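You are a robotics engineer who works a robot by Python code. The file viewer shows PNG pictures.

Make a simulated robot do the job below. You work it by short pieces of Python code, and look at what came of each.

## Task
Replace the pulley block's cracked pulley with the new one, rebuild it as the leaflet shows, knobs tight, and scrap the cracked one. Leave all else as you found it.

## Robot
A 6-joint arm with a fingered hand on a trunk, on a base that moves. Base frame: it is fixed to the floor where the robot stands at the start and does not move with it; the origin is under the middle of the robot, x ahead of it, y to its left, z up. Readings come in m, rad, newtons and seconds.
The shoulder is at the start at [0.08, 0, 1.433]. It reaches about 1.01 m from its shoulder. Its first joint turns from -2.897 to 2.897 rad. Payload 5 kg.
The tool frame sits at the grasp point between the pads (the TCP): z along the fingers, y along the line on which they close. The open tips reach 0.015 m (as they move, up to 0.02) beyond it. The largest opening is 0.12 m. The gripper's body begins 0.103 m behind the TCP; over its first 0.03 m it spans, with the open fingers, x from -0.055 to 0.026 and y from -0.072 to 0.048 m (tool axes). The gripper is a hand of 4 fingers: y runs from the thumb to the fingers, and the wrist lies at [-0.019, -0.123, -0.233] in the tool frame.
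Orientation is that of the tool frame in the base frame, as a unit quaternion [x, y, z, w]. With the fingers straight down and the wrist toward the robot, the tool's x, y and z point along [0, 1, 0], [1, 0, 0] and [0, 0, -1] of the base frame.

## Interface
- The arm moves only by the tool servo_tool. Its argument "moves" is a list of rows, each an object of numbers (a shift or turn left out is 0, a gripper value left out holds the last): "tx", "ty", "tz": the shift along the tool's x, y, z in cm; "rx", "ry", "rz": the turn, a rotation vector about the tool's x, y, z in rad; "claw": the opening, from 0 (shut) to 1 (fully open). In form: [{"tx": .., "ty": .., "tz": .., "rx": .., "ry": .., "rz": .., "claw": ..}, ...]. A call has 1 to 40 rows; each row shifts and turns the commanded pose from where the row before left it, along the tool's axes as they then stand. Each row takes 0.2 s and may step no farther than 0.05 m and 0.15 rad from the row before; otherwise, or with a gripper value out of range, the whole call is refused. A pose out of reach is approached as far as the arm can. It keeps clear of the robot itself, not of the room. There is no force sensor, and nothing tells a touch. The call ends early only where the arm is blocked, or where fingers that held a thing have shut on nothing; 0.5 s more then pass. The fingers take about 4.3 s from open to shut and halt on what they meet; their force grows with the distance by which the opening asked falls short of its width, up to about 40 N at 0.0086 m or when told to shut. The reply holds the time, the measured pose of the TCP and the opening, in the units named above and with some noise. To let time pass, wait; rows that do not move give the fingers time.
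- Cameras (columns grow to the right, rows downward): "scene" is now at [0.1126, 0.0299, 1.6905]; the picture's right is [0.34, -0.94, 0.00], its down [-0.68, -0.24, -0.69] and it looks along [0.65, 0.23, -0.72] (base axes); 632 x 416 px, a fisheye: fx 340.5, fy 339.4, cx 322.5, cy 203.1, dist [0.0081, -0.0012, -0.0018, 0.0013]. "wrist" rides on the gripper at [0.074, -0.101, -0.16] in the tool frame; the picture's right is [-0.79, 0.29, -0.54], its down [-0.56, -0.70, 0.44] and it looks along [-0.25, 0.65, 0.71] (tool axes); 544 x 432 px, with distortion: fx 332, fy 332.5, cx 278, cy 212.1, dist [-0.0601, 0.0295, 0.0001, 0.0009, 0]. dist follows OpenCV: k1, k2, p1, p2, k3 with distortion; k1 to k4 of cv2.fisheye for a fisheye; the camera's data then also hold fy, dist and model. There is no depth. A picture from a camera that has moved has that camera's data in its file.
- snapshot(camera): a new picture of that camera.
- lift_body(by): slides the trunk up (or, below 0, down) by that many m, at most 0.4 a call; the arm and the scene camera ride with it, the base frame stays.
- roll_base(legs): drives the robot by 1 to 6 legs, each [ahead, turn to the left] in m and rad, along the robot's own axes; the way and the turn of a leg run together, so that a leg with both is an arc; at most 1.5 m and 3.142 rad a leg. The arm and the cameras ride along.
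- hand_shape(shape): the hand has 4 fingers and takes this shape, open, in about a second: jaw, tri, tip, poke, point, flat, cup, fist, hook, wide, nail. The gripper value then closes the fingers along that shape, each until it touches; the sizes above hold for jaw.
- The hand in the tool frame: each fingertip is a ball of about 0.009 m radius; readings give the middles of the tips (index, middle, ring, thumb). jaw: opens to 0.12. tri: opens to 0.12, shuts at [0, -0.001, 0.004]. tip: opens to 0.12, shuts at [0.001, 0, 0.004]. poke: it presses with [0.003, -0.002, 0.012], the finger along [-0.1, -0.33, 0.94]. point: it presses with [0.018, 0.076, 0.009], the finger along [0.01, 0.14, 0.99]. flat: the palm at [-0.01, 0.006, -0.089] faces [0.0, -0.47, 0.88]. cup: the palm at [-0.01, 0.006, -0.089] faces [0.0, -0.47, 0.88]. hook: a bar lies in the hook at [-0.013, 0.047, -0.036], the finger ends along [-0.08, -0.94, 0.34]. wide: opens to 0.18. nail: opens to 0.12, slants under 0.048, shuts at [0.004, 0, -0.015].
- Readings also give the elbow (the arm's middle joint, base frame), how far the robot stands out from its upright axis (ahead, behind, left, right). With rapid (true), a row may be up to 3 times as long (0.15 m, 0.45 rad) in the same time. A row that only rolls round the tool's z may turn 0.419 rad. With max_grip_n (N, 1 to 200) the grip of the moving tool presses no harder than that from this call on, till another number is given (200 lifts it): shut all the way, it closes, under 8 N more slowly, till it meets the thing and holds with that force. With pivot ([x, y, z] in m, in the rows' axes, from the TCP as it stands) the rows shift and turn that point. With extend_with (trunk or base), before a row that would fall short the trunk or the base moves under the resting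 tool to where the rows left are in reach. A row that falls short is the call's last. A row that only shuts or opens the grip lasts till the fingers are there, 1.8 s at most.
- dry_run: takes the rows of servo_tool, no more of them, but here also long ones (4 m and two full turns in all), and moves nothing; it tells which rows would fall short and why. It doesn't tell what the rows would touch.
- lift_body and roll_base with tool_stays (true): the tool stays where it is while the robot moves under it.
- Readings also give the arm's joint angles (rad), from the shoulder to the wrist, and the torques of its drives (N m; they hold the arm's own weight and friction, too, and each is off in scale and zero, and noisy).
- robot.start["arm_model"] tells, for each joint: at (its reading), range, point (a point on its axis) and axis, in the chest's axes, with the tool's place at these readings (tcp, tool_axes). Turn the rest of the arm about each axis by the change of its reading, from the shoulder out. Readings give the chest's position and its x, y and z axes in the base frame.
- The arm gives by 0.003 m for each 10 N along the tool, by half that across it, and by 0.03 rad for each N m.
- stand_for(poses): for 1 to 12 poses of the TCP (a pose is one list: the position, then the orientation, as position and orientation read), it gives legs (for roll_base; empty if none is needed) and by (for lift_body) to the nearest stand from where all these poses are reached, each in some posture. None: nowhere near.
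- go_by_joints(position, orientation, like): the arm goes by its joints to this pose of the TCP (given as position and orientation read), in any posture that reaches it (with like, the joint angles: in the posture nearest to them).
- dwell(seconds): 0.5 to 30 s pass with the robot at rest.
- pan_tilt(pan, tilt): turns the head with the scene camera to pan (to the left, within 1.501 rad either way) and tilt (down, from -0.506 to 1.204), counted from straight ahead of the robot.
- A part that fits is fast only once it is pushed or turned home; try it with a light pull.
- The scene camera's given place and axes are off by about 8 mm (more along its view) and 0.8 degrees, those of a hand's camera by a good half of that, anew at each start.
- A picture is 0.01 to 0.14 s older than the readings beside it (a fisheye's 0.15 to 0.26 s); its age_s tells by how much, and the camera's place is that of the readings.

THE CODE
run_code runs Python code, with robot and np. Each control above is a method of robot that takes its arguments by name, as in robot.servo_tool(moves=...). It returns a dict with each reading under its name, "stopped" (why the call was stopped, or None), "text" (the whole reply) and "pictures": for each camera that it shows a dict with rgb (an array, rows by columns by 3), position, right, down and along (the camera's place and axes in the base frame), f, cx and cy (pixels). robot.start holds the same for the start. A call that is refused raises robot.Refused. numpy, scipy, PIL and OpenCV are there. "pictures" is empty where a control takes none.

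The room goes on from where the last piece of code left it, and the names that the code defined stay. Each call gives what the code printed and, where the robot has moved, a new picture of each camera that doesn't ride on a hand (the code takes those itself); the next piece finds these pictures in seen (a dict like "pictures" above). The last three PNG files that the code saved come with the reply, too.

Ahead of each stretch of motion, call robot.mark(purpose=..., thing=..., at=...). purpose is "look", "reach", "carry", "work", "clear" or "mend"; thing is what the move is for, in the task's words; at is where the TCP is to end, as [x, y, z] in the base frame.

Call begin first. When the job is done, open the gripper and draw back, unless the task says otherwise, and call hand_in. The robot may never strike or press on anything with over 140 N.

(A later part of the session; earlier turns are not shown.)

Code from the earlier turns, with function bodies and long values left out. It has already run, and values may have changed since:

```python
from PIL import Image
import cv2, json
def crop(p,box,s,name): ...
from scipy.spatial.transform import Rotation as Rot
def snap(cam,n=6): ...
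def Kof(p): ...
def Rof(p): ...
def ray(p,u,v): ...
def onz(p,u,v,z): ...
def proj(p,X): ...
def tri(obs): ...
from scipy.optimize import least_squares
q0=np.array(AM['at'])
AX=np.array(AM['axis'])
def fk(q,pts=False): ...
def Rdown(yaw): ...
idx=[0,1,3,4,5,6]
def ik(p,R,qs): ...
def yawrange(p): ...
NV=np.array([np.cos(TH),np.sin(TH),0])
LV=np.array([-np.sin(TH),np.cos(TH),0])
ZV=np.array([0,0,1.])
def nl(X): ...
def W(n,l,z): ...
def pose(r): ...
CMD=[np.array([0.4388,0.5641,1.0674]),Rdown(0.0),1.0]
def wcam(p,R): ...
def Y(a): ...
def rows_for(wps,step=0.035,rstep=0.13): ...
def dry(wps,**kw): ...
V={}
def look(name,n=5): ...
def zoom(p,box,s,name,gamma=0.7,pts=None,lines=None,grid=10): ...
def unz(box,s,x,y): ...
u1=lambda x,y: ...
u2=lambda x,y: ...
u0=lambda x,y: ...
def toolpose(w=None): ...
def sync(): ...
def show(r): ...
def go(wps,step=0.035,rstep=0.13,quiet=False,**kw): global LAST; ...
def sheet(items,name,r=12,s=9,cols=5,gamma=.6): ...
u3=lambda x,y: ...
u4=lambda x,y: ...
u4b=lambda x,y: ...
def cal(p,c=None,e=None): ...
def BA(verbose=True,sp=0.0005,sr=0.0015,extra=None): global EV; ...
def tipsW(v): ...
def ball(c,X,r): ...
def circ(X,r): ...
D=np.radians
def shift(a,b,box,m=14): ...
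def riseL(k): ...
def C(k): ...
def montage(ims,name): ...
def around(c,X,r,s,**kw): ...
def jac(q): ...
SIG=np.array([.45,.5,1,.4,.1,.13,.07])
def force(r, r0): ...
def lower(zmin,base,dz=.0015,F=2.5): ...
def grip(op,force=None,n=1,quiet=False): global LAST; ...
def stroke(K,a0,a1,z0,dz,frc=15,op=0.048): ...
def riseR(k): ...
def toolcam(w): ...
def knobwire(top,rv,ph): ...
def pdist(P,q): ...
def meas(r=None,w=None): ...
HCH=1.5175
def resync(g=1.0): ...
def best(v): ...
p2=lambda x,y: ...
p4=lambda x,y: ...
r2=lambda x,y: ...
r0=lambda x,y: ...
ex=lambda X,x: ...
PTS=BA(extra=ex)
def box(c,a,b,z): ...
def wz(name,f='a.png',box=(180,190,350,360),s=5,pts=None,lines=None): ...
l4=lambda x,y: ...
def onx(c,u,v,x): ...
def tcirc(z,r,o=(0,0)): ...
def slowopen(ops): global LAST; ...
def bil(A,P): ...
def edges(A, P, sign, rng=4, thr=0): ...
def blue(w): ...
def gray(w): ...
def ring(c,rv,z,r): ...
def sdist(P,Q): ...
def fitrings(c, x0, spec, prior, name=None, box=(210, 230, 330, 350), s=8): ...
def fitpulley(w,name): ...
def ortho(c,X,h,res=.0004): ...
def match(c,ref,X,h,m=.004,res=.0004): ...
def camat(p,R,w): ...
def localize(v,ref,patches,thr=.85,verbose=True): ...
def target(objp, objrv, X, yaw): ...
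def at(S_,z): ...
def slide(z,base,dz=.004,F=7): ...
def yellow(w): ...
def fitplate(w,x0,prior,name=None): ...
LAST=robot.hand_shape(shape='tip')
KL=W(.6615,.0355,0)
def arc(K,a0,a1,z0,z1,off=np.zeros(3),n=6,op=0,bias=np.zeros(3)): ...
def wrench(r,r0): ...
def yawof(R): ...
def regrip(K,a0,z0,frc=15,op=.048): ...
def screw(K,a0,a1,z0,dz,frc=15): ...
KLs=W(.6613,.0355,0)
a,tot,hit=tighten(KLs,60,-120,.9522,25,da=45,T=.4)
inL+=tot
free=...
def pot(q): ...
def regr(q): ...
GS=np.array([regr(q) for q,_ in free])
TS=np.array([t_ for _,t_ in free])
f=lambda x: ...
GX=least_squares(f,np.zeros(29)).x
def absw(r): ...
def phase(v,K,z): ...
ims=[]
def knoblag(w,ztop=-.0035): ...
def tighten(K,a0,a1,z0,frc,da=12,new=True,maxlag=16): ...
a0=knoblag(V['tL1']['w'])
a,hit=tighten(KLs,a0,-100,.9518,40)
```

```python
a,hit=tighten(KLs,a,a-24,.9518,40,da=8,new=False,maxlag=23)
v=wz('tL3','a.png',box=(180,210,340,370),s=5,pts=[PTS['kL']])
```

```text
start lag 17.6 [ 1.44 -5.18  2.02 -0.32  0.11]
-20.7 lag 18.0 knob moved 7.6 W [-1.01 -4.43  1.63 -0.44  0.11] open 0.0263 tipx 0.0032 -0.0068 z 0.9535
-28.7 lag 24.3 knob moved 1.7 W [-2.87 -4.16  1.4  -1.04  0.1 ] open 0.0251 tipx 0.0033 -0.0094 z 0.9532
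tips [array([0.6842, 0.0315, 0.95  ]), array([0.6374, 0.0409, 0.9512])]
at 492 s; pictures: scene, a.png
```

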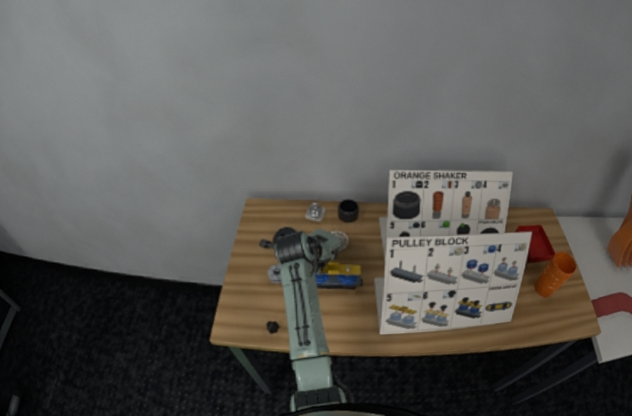

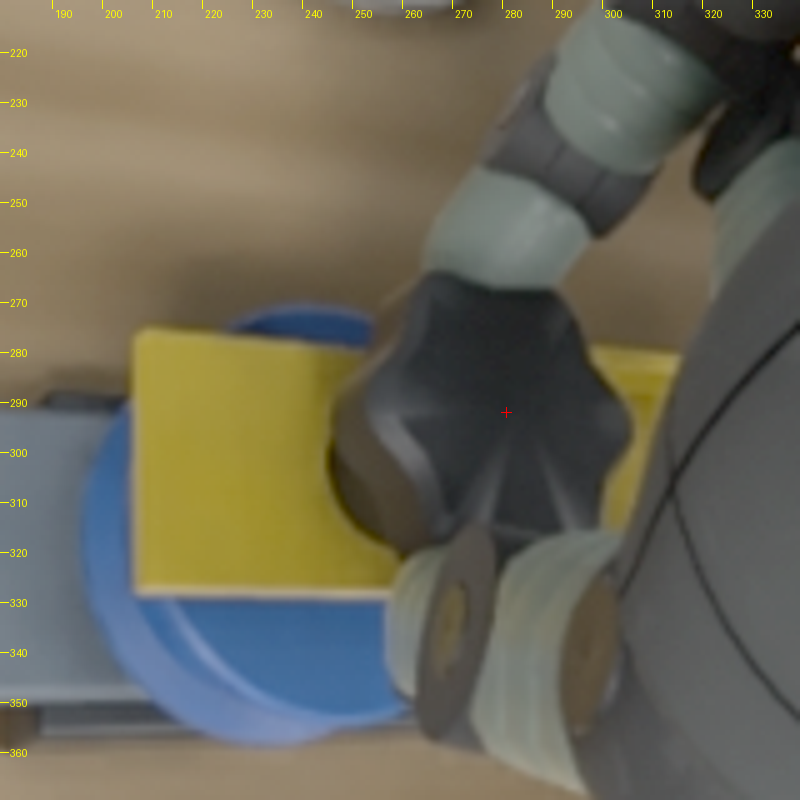

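```python
robot.mark(purpose='clear',thing='left knob of the pulley block',at=(KLs+ZV*.985).tolist())
slowopen([.03,.036,.052]);resync(.6)
v=wz('tL4','c.png',box=(180,210,340,370),s=5,pts=[PTS['kL']]);print(knoblag(v['w']))
def kR_(az,el):
    a=np.cos(el)*(np.cos(az)*NV+np.sin(az)*LV)-np.sin(el)*ZV;y=np.cross(ZV,a);y/=np.linalg.norm(y);return np.c_[np.cross(y,a),y,a]
def kw(x):
    R=kR_(x[3],x[4]);return [W(*x[:3])+w_@R.T for w_ in knobwire([0,0,0],[0,0,0],x[5])]
def mask(c,Wi,box,s=4):
    M=np.zeros(((box[3]-box[1])*s,(box[2]-box[0])*s),np.uint8);P=[((proj(c,w_)-box[:2]+.5)*s-.5)*16 for w_ in Wi[:3]]
    nk=((proj(c,Wi[2]+(Wi[3][0]-Wi[3][1])*.62)-box[:2]+.5)*s-.5)*16
    for A,B in [(P[0],P[1]),(nk,P[2])]:
        for s_ in np.linspace(0,1,12):cv2.fillPoly(M,[np.round(A+(B-A)*s_).astype(np.int32)],255,shift=4)
    return cv2.GaussianBlur(cv2.resize(M,None,fx=1/s,fy=1/s,interpolation=cv2.INTER_AREA).astype(np.float32)/255,(0,0),.8)
cs=[cal(best(V['pr3'])),C('P4')];boxes=[np.array([230,265,315,345]),np.array([205,272,285,345])]
x=np.array([.487,.163,.870,D(50),D(24),D(30)])
montage([zoom(c,b_,6,None,.5,lines=kw(x)) for c,b_ in zip(cs,boxes)],'a.png')
c=cal(V['kl4']['s']);montage([around(c,W(*x[:3]),20,14,lines=kw(x)),around(c,W(*x[:3]),20,14)],'b.png')
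```

```text
t 494.0 stop None nlz [0.6605 0.0365 0.9531] err mm [-0.8  1.   1.3] roterr [-0.003 -0.006  0.   ] open 0.0516 
   tips [-0.0006, 0.0352, 0.0045] [-0.0008, -0.0355, 0.0032] tq [0.62, 18.04, 0.57, 11.55, -0.75, 1.03, -0.01] q [-0.515, 0.253, 0.0, 1.583, -0.421, -1.335, 0.71]
resync [0.5 0.9 0.9] [-0.001  -0.0065 -0.0003]
tips [array([0.6912, 0.019 , 0.9488]), array([0.629 , 0.0528, 0.9496])]
27.01931180653616
at 494 s; pictures: scene, c.png, a.png, b.png
```

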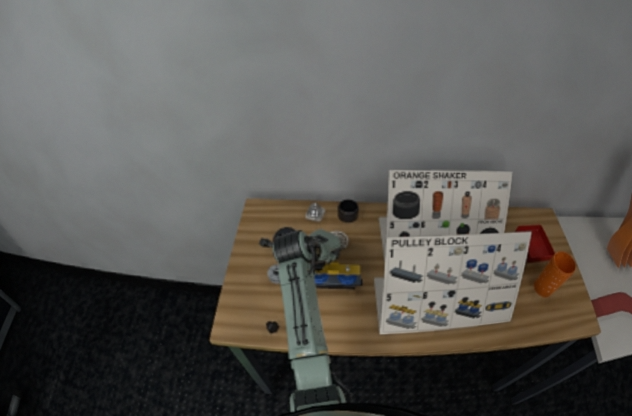

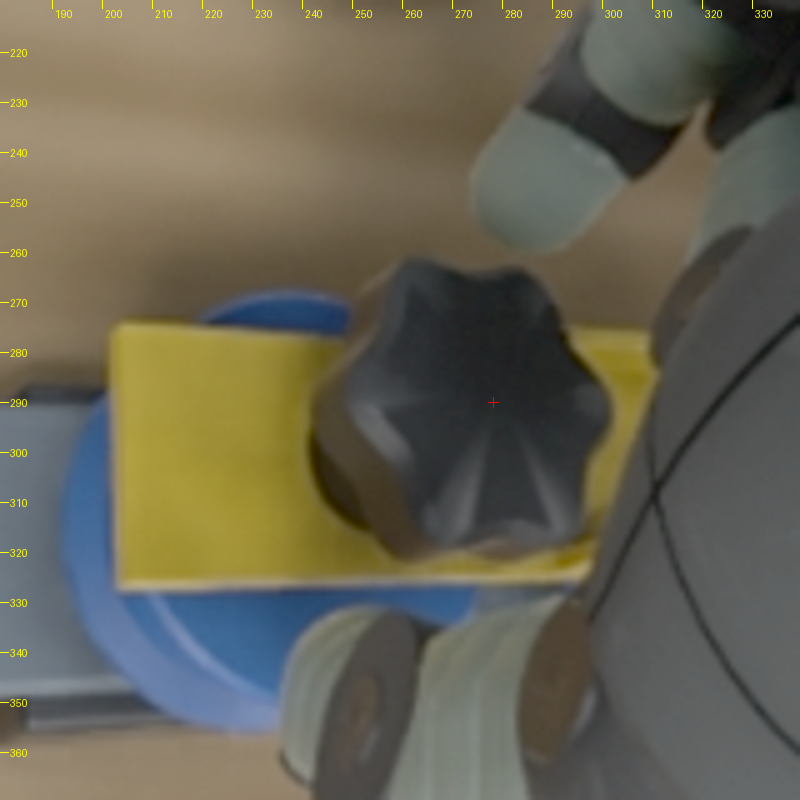

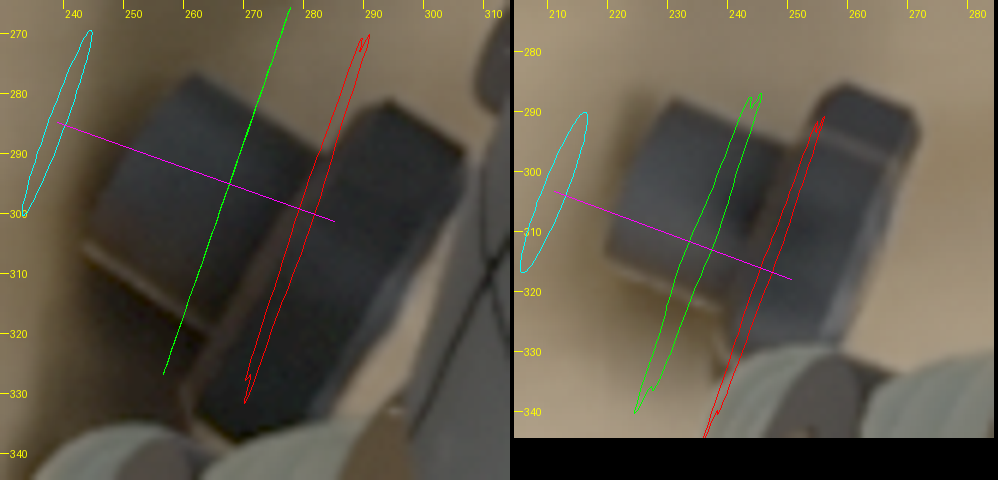

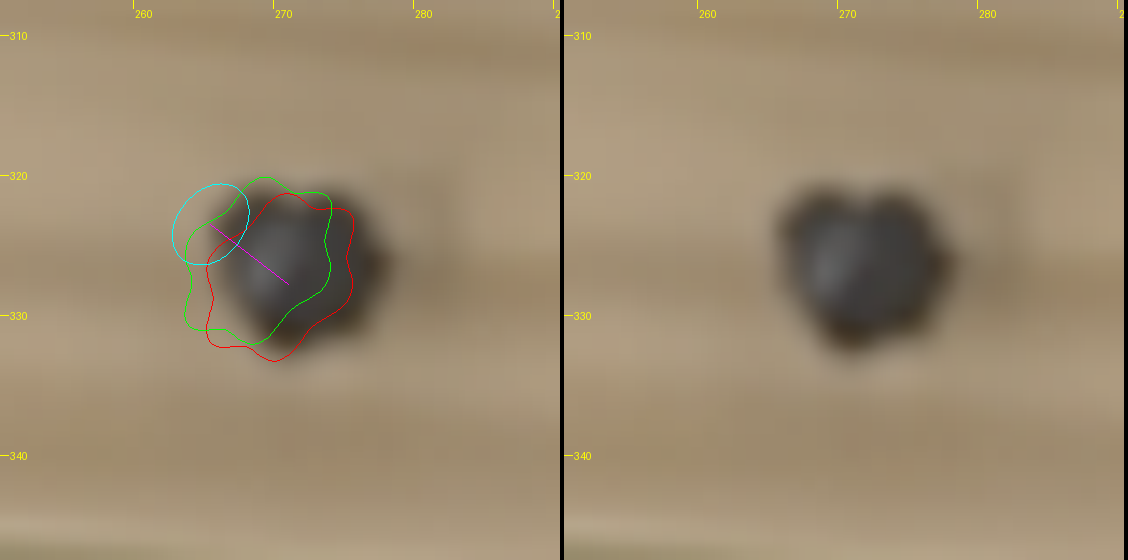

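```python
def fitlying(views,x0,table=True,prior=None):
    x0=np.array(x0,float)
    def f(x):
        Wi=kw(x);res=[]
        for c,pts in views:
            for k,q in pts:res.append(pdist(proj(c,Wi[k]),np.array(q,float))/.7)
        if table:res+=[(Wi[1][:,2].min()-.851)/.0005,(Wi[2][:,2].min()-.851)/.0005,(x[5]-D(30))/.03]
        if prior is not None:res+=list((x-x0)/prior)
        return np.array(res)
    s=least_squares(f,x0,x_scale=[1e-3]*3+[.05]*3);print(s.x[:3],np.degrees(s.x[3:]),s.fun.round(1));return s.x
c=C('P4')
def g(x):
    Wi=kw(x);a=Wi[3];R=kR_(x[3],x[4]);m=a[0]+R[:,2]*.007
    return np.r_[proj(c,a[1])[0]-(224.6,301.2),(proj(c,a[0]+R[:,2]*.012)[0]-(244.8,308.5)),(Wi[1][:,2].min()-.851)/.0005,(Wi[2][:,2].min()-.851)/.0005,(x[5]-D(30))/.01]
XL=least_squares(g,x,x_scale=[1e-3]*3+[.05]*3).x;print(XL[:3],np.degrees(XL[3:]))
cS=cal(V['kl4']['s'])
montage([zoom(c,boxes[1],7,None,.5,lines=kw(XL)),around(cS,W(*XL[:3]),20,14,lines=kw(XL))],'a.png')
def pickpose(x,th):
    R=kR_(x[3],x[4]);G=W(*x[:3])+R[:,2]*.007;Rt=Y(x[3]-np.pi/2)@Rot.from_rotvec([0,D(th),0]).as_matrix();return G-Rt@[.0004,-.001,.004],Rt
for th in (25,33,40):
    tp,tR=pickpose(XL,th);q,e=ik(tp-[0,0,HCH],tR,np.array(V['pr4']['r']['joint angles']));print(th,nl(tp),nl(tR[:,2]),q.round(2),round(e,4),'elbow',fk(q,True)[2][3]+[0,0,HCH])
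    R2=Y(D(-40))@Rot.from_rotvec([0,D(th-90)+XL[4],0]).as_matrix();q,e=ik(W(.56,.15,.877)-[0,0,HCH],R2,np.array(V['pr4']['r']['joint angles']));print('   place',q.round(2),round(e,4))
tp,tR=pickpose(XL,30)
dry([(at(CMD[0],.98),None),(W(.58,.10,.97),Y(D(-33))),(tp+ZV*.05,tR),(tp,tR),(tp+ZV*.04,tR),(W(.56,.15,.90),Y(D(-40))@Rot.from_rotvec([0,D(-36),0]).as_matrix())],step=.05,rstep=.15)
```

```text
[0.487  0.1546 0.872 ] [49.2592 25.606  30.0061]
25 [0.4905 0.1572 0.8725] [ 0.2758  0.3202 -0.9063] [-0.92 -0.19  0.    1.77 -0.6  -1.09  1.62] 0.0 elbow [ 0.0556 -0.0319  1.1105]
   place [-0.94  0.7   0.    0.5  -0.78 -1.68  1.22] 0.0
33 [0.4902 0.1569 0.8721] [ 0.3555  0.4127 -0.8387] [-0.89 -0.25  0.    1.77 -0.63 -0.91  1.74] 0.0 elbow [ 0.0399 -0.0498  1.1136]
   place [-0.93  0.53  0.    0.86 -0.76 -1.7   1.16] 0.0
40 [0.49   0.1566 0.8718] [ 0.4195  0.487  -0.766 ] [-0.87 -0.29  0.    1.74 -0.68 -0.75  1.86] 0.0 elbow [ 0.0281 -0.0614  1.1165]
   place [-0.92  0.43  0.    1.06 -0.73 -1.68  1.16] 0.0
18 every row is in reach
fingertips at the last pose, as now bent (base frame): [[0.523, 0.291, 0.897], [0.496, 0.333, 0.954], [0.488, 0.322, 0.974], [0.456, 0.32, 0.899]]
at 494 s; pictures: scene, a.png
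```

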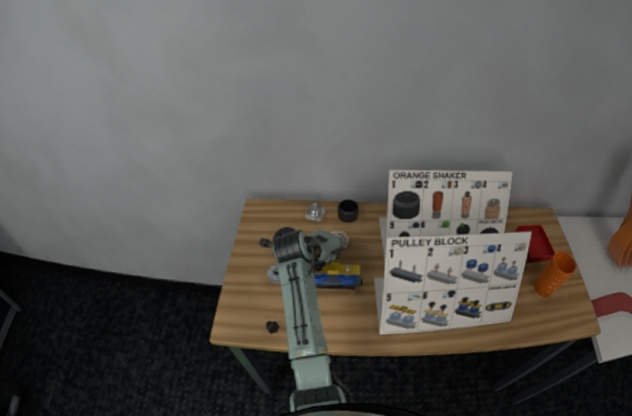

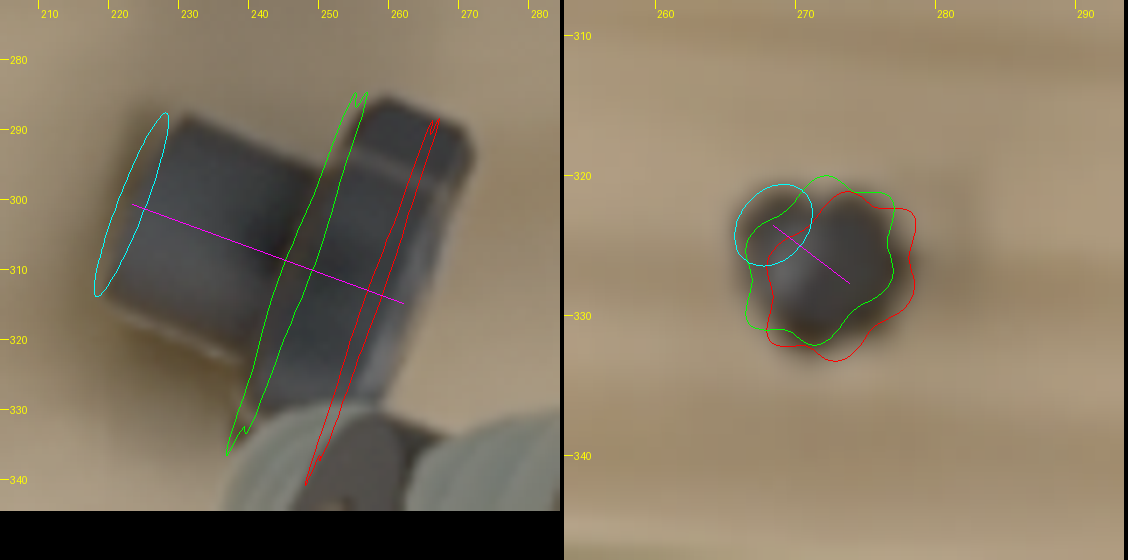

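```python
XL=XL+[-.001,-.0012,0,0,0,-D(30)]
THP=28;tp,tR=pickpose(XL,THP)
robot.mark(purpose='mend',thing='right knob of the pulley block (tipped over)',at=tp.tolist())
go([(at(CMD[0],.982),None,.052,.016),(W(.62,.07,.985),Y(D(-32))@Rot.from_rotvec([0,D(6),0]).as_matrix(),.054),(W(.52,.135,.955),Y(D(-39))@Rot.from_rotvec([0,D(20),0]).as_matrix(),.056)])
v=wz('ly0','a.png',box=(120,260,300,432),s=5,lines=kw(XL))
go([(tp-tR[:,2]*.05,tR,.056,.03),(tp-tR[:,2]*.032,tR,.056,.015)]);resync(.7)
v=wz('ly1','b.png',box=(200,230,320,370),s=7,lines=kw(XL));print(LAST['elbow'])
zoom(v['w'],(200,230,320,370),7,'c.png',.45)
```

```text
t 496.0 stop None nlz [0.5183 0.1333 0.9557] err mm [-1.7 -1.7  0.7] roterr [ 0.003 -0.004 -0.003] open 0.0549 
   tips [0.0, 0.0373, 0.0052] [0.0002, -0.0385, 0.0031] tq [0.63, 9.04, 0.75, 11.16, -0.78, 1.11, 0.09] q [-0.808, -0.124, 0.0, 1.977, -0.492, -1.316, 1.306]
tips [array([0.5483, 0.1111, 0.9509]), array([0.4892, 0.1586, 0.9528])]
t 497.5 stop None nlz [0.4775 0.1446 0.8995] err mm [-2.1  0.1 -1.1] roterr [ 0.003  0.    -0.001] open 0.0549 
   tips [0.0, 0.0373, 0.0052] [0.0002, -0.0385, 0.0031] tq [0.83, 4.52, 0.35, 11.68, -0.83, 0.98, 0.03] q [-0.888, -0.264, 0.0, 1.895, -0.574, -1.07, 1.6]
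resync [-1.1  0.  -0.3] [0.0029 0.0003 0.0006]
tips [array([0.5073, 0.1221, 0.8949]), array([0.4494, 0.171 , 0.897 ])]
[0.0382, -0.0519, 1.116]
at 497 s; pictures: scene, a.png, b.png, c.png
```

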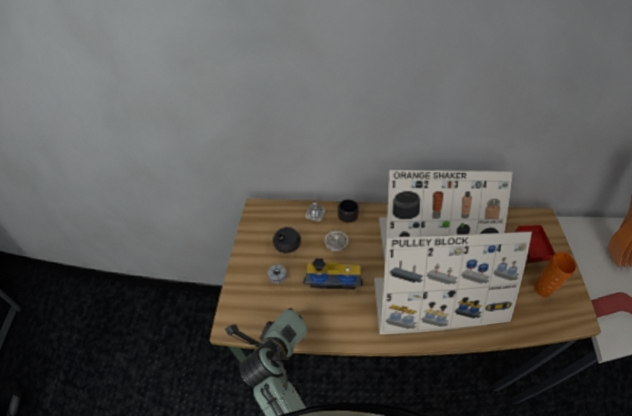

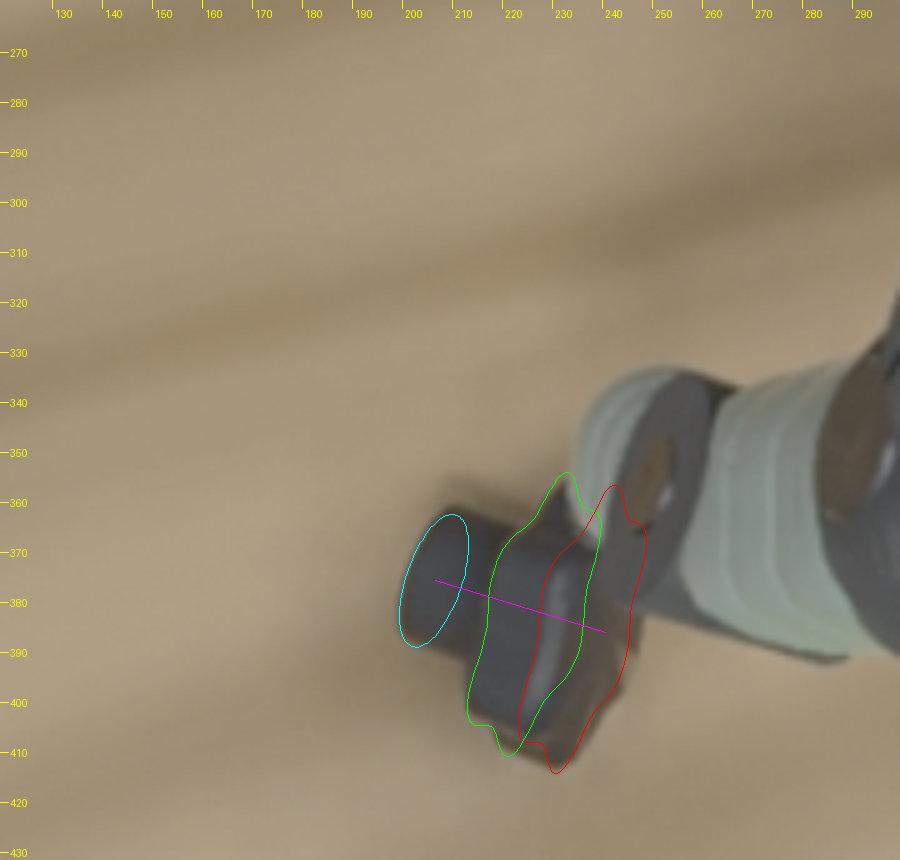

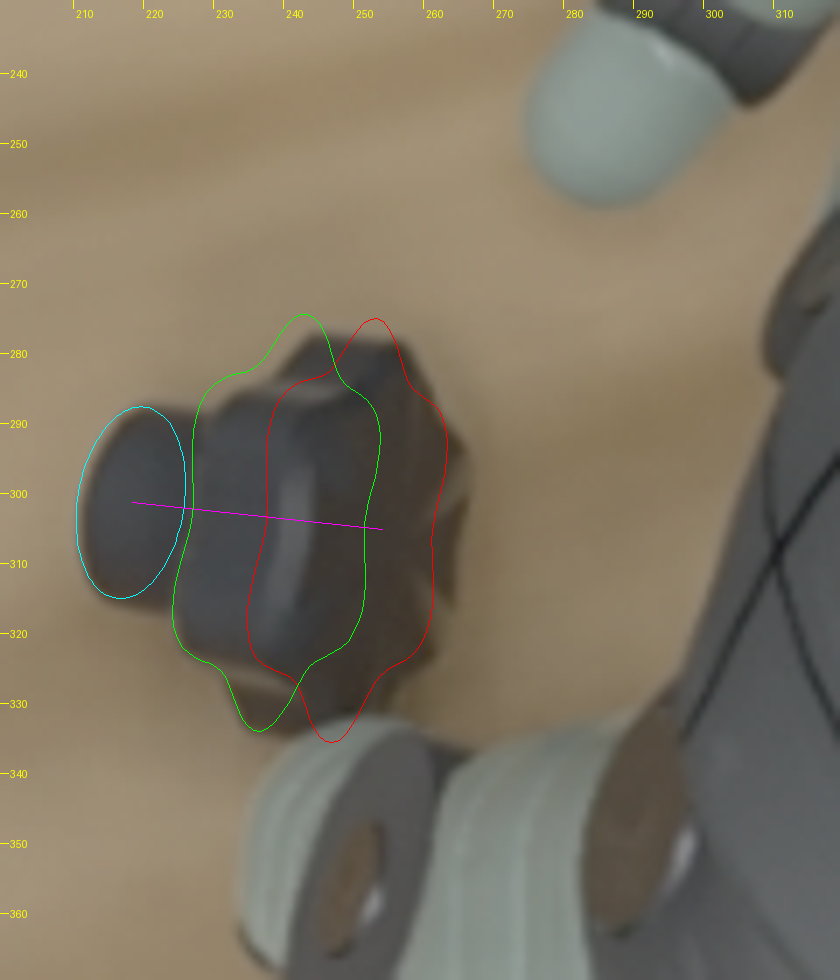

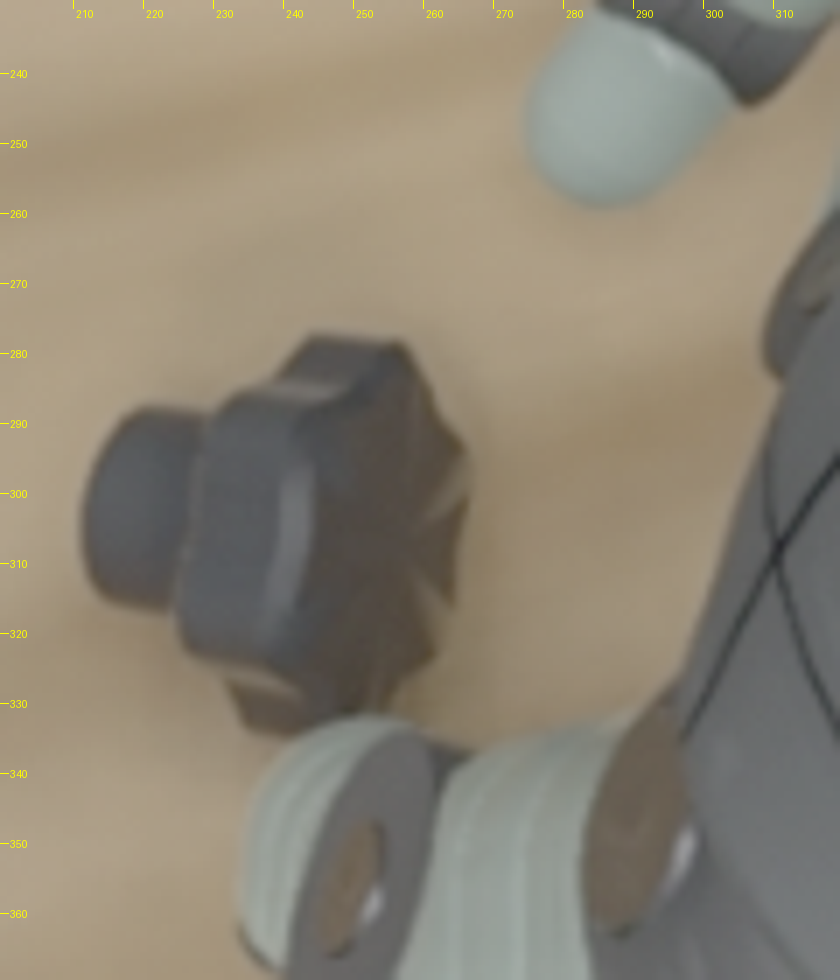

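```python
XL=XL+[-.0014,-.0001,0,D(-2),0,0];tp,tR=pickpose(XL,THP);b=LAST
go([(tp-tR[:,2]*.012,tR,.05,.01),(tp,tR,.045,.006)],max_grip_n=12);print(absw(LAST).round(1))
v=wz('ly2','a.png',box=(210,230,330,360),s=7,lines=kw(XL))
grip(0,12)
v=wz('ly3','b.png',box=(210,230,330,360),s=7,lines=kw(XL))
if .026<LAST['opening']<.04:
    go([(tp+ZV*.02,tR,0,.007)])
    v=wz('ly4','c.png',box=(210,230,330,360),s=7,lines=[w_+ZV*.02 for w_ in kw(XL)])
```

```text
t 498.7 stop None nlz [0.4871 0.1556 0.8738] err mm [-0.9 -0.1  1.5] roterr [-0.002 -0.003  0.003] open 0.046 
   tips [0.0004, 0.033, 0.0045] [-0.0001, -0.0332, 0.003] tq [0.11, 6.23, 0.42, 11.28, -1.26, 1.02, 0.16] q [-0.925, -0.218, 0.0, 1.778, -0.637, -1.051, 1.712]
[ 0.   0.3  0.6 -0.2  0.1]
tips [array([0.5131, 0.1351, 0.8701]), array([0.4636, 0.179 , 0.871 ])]
t 500.2 stop None nlz [0.4869 0.1554 0.8736] err mm [-1.1 -0.3  1.2] roterr [-0.002 -0.003  0.003] open 0.0304 
   tips [0.0016, 0.024, 0.0052] [0.0003, -0.0252, 0.0031] tq [0.26, 6.78, -0.1, 11.73, -1.1, 0.88, -0.06] q [-0.925, -0.218, 0.0, 1.778, -0.637, -1.051, 1.712]
tips [array([0.5072, 0.142 , 0.8698]), array([0.4695, 0.1737, 0.8709])]
t 501.1 stop None nlz [0.4879 0.155  0.8941] err mm [-0.2 -0.7  1.8] roterr [-0.001 -0.003  0.001] open 0.0304 
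   tips [0.0014, 0.0233, 0.005] [0.0003, -0.0252, 0.0031] tq [-0.08, 7.34, -0.68, 11.98, -0.96, 0.93, 0.05] q [-0.923, -0.222, 0.0, 1.84, -0.618, -1.098, 1.672]
tips [array([0.5075, 0.1418, 0.8905]), array([0.4706, 0.1734, 0.8915])]
at 501 s; pictures: scene, a.png, b.png, c.png
```

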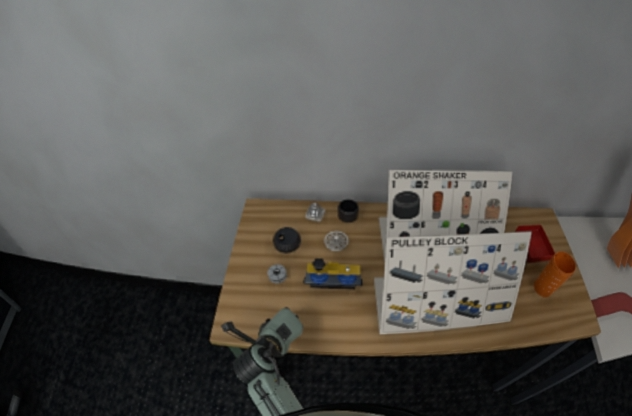

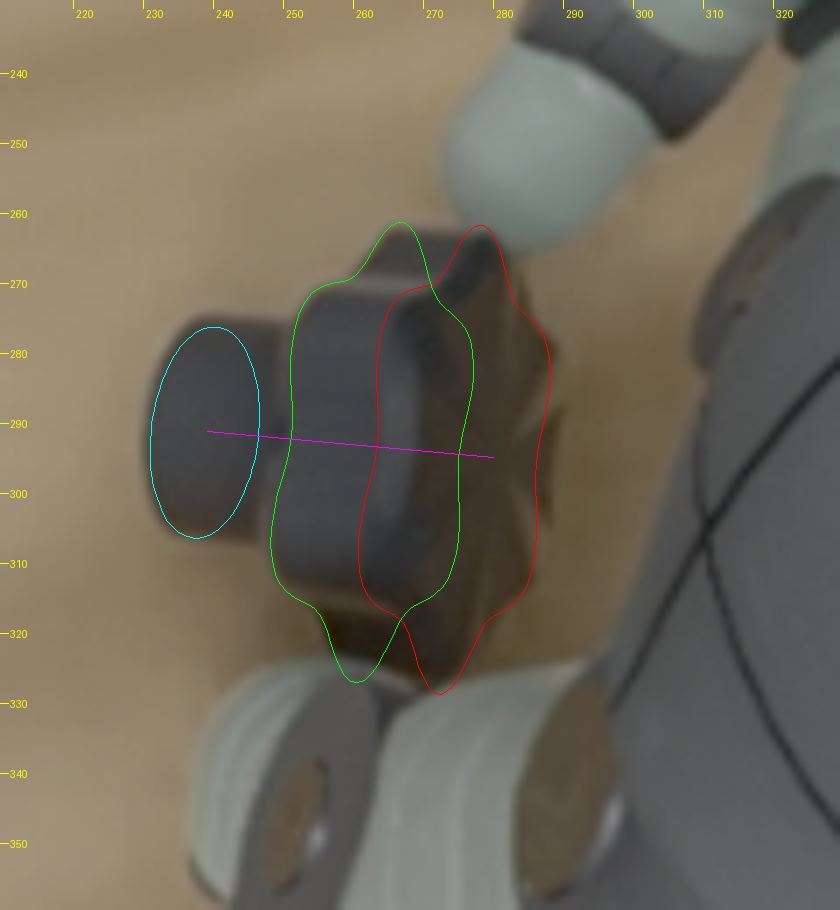

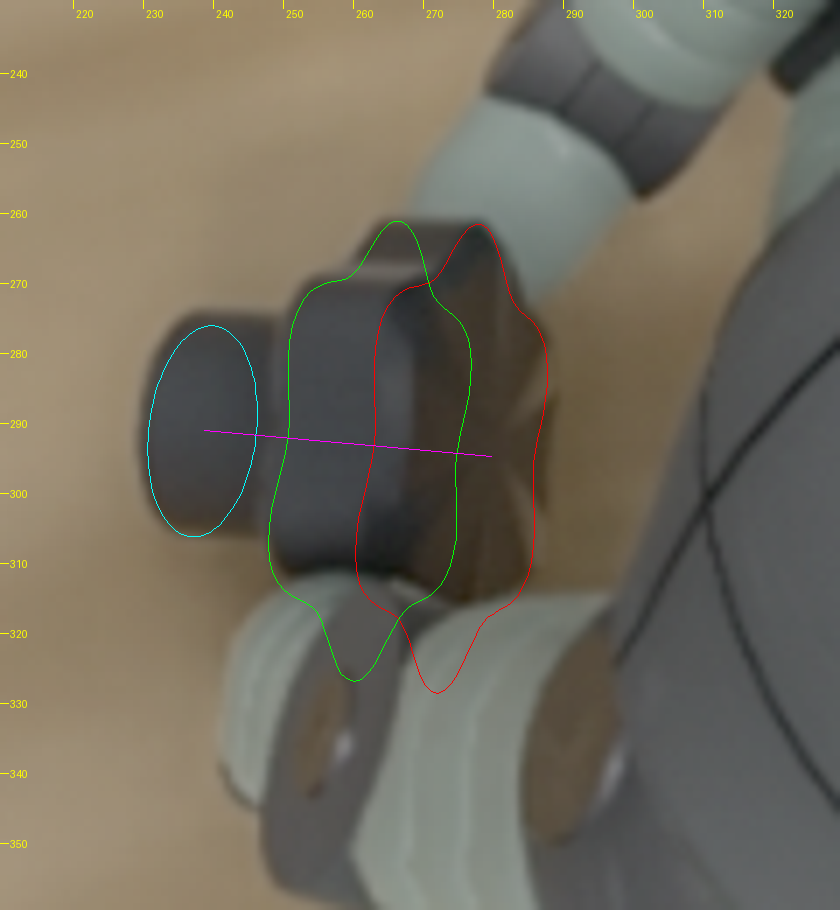

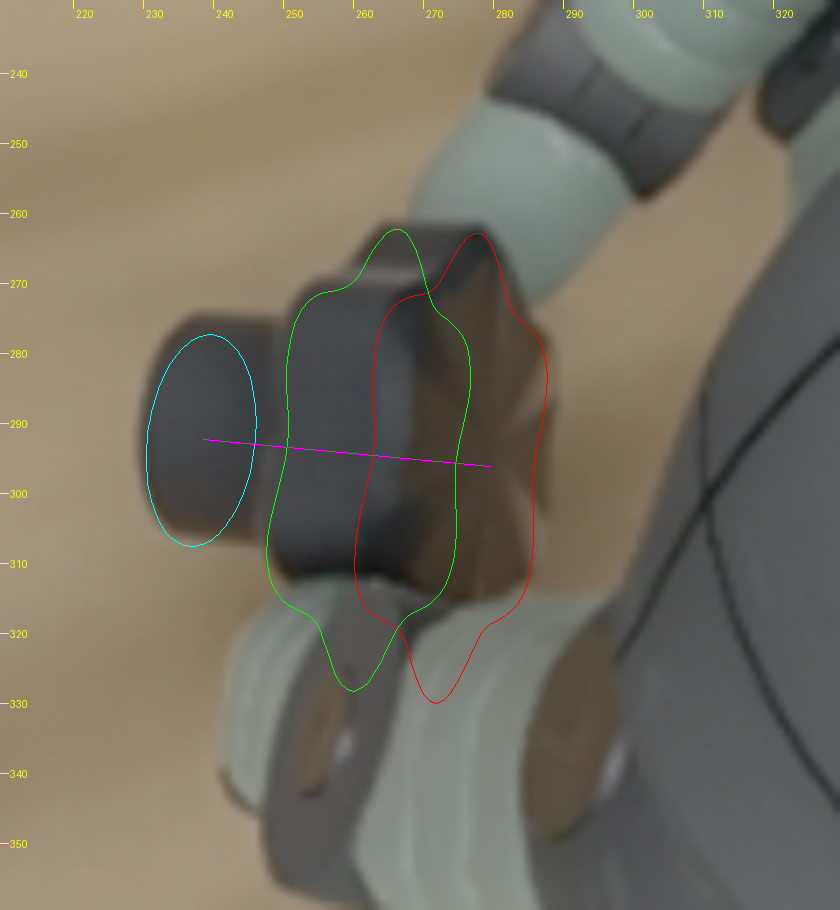

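```python
p,R=meas(V['ly3']['r'],V['ly3']['w']);Rk=kR_(XL[3],XL[4]);axT=R.T@Rk[:,2];footT=R.T@(W(*XL[:3])+Rk[:,2]*.029-p)+[0,.0005,0];print(axT,footT)
Rp=Y(D(-40))@Rot.from_rotvec([0,-np.arctan2(axT[0],axT[2]),0]).as_matrix();print(Rp@axT)
FT=W(.535,.13,.851);pp=FT-Rp@footT;print(nl(pp))
robot.mark(purpose='mend',thing='right knob of the pulley block (tipped over)',at=pp.tolist())
mid=Rot.from_matrix([CMD[1],Rp]).mean().as_matrix()
go([((CMD[0]+pp)/2+ZV*.025,mid,0),(pp+ZV*.02,Rp,0),(pp+ZV*.009,Rp,0,.011)],rstep=.11);resync(.8);b=LAST
v=wz('ly5','a.png',box=(210,230,330,360),s=7);print(shift(V['ly4']['w'],v['w'],(226,268,250,310)),shift(V['ly4']['w'],v['w'],(255,258,290,285)))
zoom(cal(v['s']),(240,270,330,345),11,'b.png',.6)
```

```text
[0.5928 0.001  0.8054] [ 0.0133 -0.0003  0.0231]
[ 0.0009 -0.0004 -1.    ]
[0.5372 0.1321 0.8775]
t 504.1 stop None nlz [0.5373 0.1316 0.8877] err mm [ 0.1 -0.5  1.2] roterr [-0.002  0.    -0.001] open 0.0304 
   tips [0.0014, 0.0233, 0.005] [0.0003, -0.0252, 0.0031] tq [-0.08, 20.74, 0.77, 9.51, -1.47, -0.39, 0.1] q [-0.934, 0.482, 0.0, 0.937, -0.796, -1.792, 1.086]
resync [ 0.1 -1.   0.4] [-0.0025 -0.0004 -0.0016]
tips [array([0.554 , 0.1152, 0.8829]), array([0.517 , 0.1466, 0.885 ])]
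[-0.0288 -0.8264] [-1.1509 -0.6929]
at 504 s; pictures: scene, a.png, b.png
```

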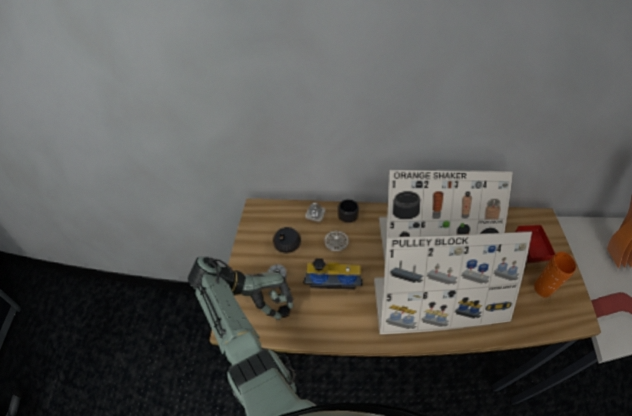

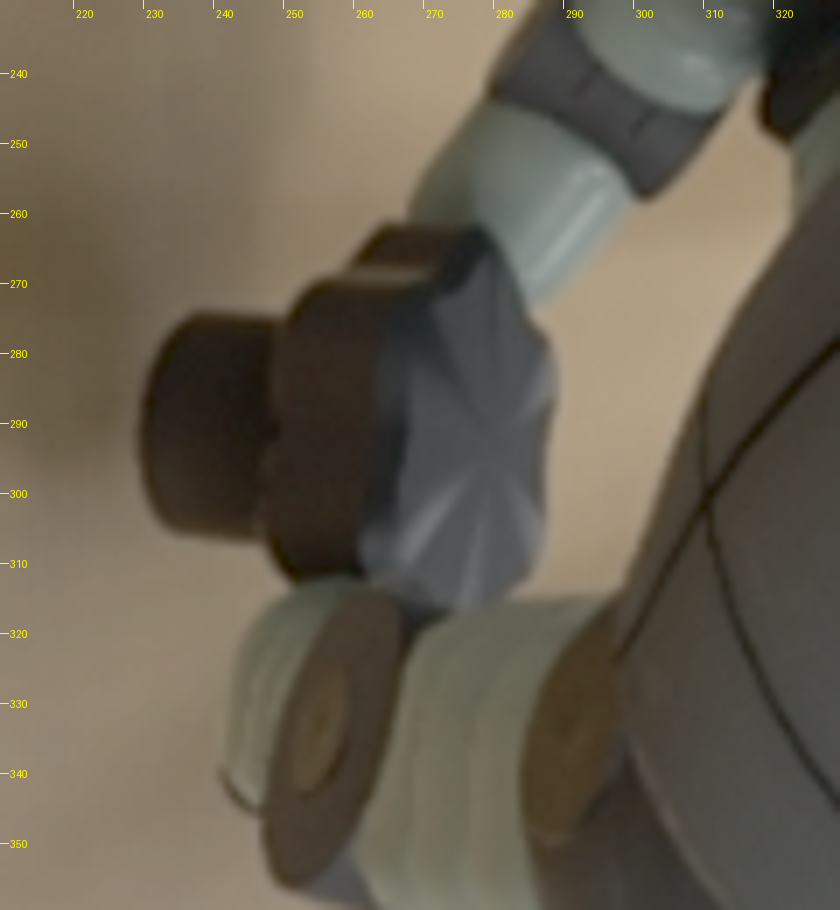

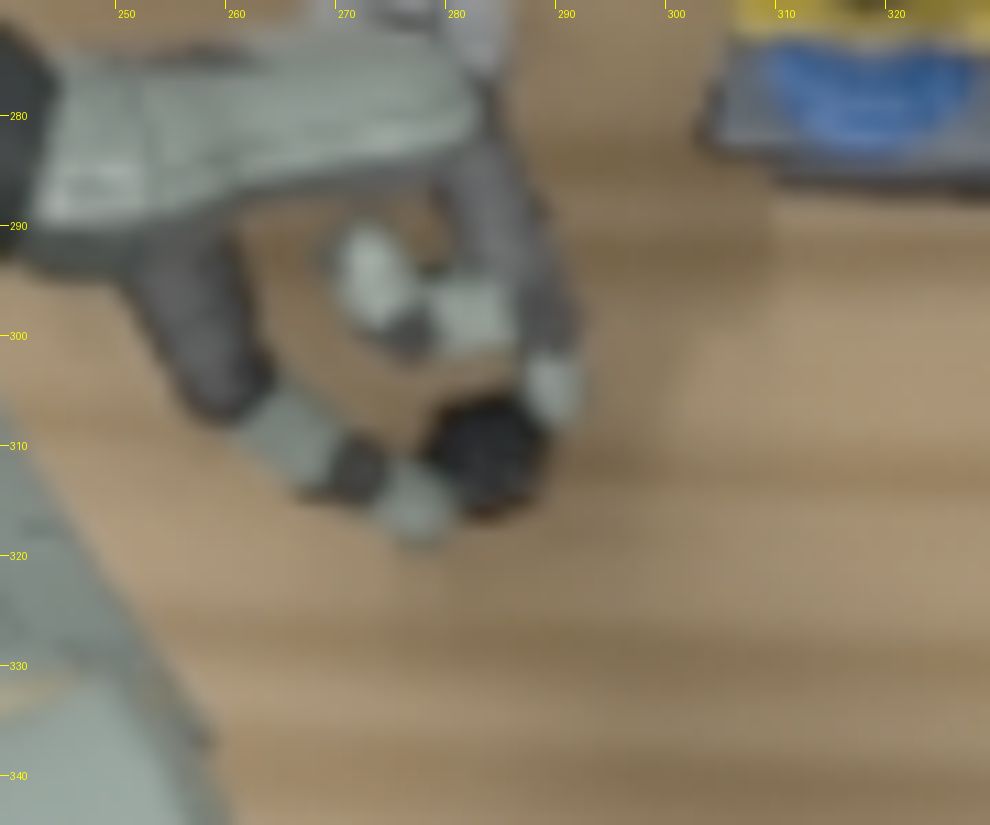

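```python
go([(pp+ZV*.002,Rp,0,.004)],quiet=True);b2=LAST;print(force(LAST,b))
print(lower(pp[2]-.005,[b],dz=.0013,F=2.2))
v=wz('ly6','a.png',box=(210,230,330,360),s=7)
slowopen([.033,.037,.048]);resync(.6)
v=wz('ly7','b.png',box=(210,230,330,360),s=7)
```

```text
[-0.1109  0.5739  0.148 ]
0.8782 [0.5384 0.1306 0.8787] F [-0.7  0.2  0.5] 0.0314
0.8769 [0.5377 0.1325 0.8782] F [-0.4 -1.2 -1.4] 0.0314
0.8756 [0.5379 0.1325 0.8779] F [-0.1  0.1 -2.5] 0.0316
True
tips [array([0.5554, 0.1164, 0.8737]), array([0.5181, 0.1478, 0.8743])]
t 507.9 stop None nlz [0.5368 0.1332 0.8768] err mm [-0.3  1.2  1.1] roterr [ 0.003 -0.003 -0.003] open 0.0489 
   tips [0.0, 0.032, 0.0055] [0.0002, -0.0341, 0.0026] tq [0.0, 21.19, 0.2, 9.13, -1.39, -0.42, 0.12] q [-0.935, 0.492, 0.0, 0.892, -0.789, -1.763, 1.115]
resync [0.5 0.2 1.6] [ 0.0014 -0.0032 -0.0018]
tips [array([0.5592, 0.1101, 0.8723]), array([0.5099, 0.1542, 0.8745])]
at 508 s; pictures: scene, a.png, b.png
```

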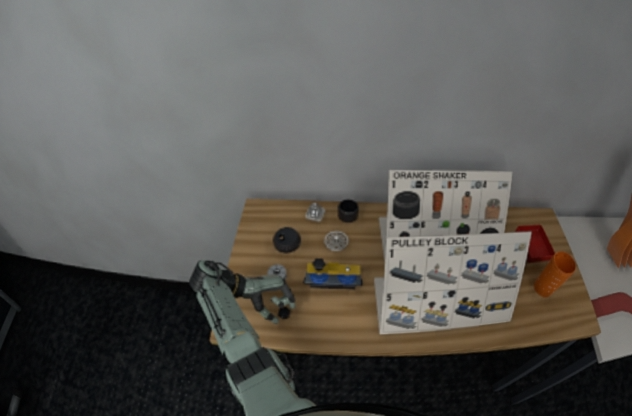

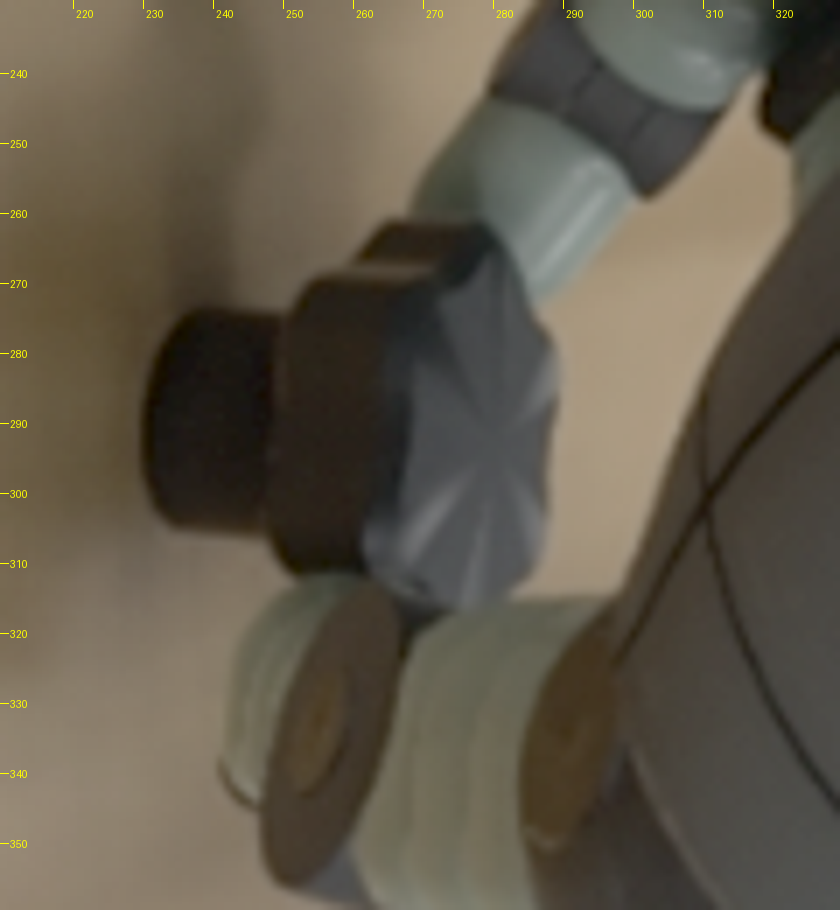

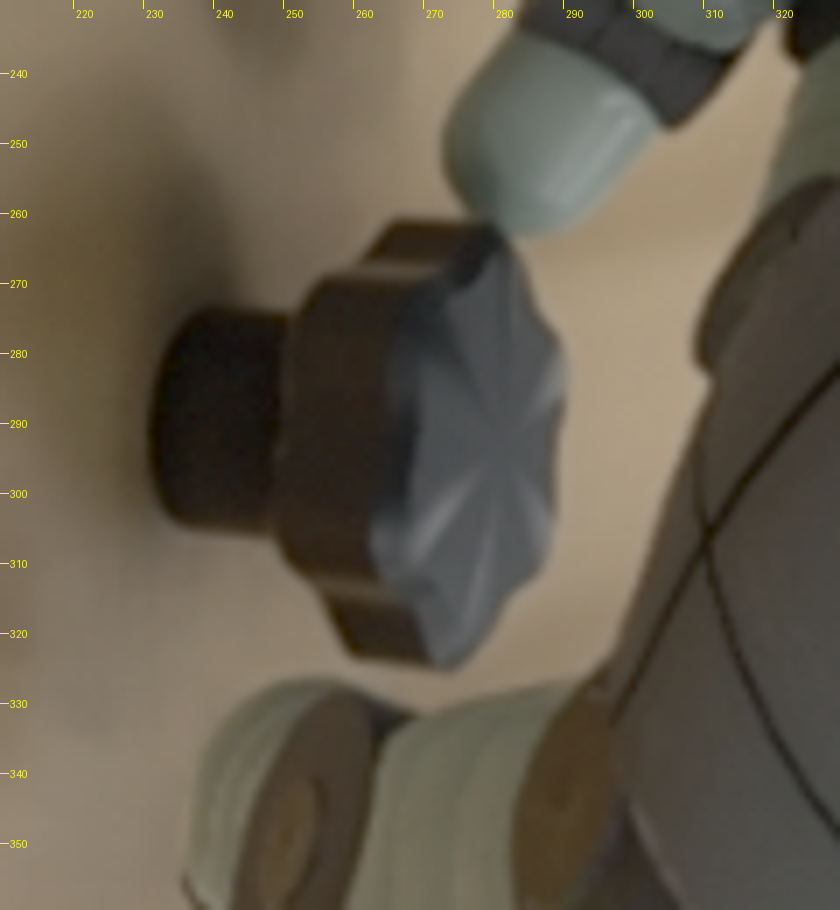

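```python
p,R=meas(V['ly6']['r'],V['ly6']['w']);KT2=at(p+R@footT,0);print(nl(KT2),nl(onz(cal(v['b']),281.2,293.2,.8795)))
robot.mark(purpose='reach',thing='right knob of the pulley block',at=(KT2+ZV*.876).tolist())
go([(KT2+ZV*.8762,Y(D(-40)),.048)],rstep=.12)
v=wz('kr0','a.png',box=(200,210,340,370),s=6,pts=[KT2+ZV*.8795]);print(knoblag(v['w']),shift(V['kl2']['w'],v['w'],(238,268,302,316),10))
```

```text
[0.536  0.1303 0.    ] [0.5357 0.1279 0.8795]
t 509.5 stop None nlz [0.5347 0.129  0.8771] err mm [-1.3 -1.3  0.9] roterr [0.003 0.001 0.005] open 0.0491 
   tips [0.0, 0.032, 0.0055] [0.0002, -0.0341, 0.0026] tq [0.21, 13.18, -0.39, 10.76, -1.2, 0.63, 0.14] q [-0.85, 0.082, 0.0, 1.585, -0.607, -1.454, 1.25]
tips [array([0.5593, 0.1086, 0.8715]), array([0.5086, 0.151 , 0.8746])]
-0.0 [-1.4887 -1.6619]
at 510 s; pictures: scene, a.png
```

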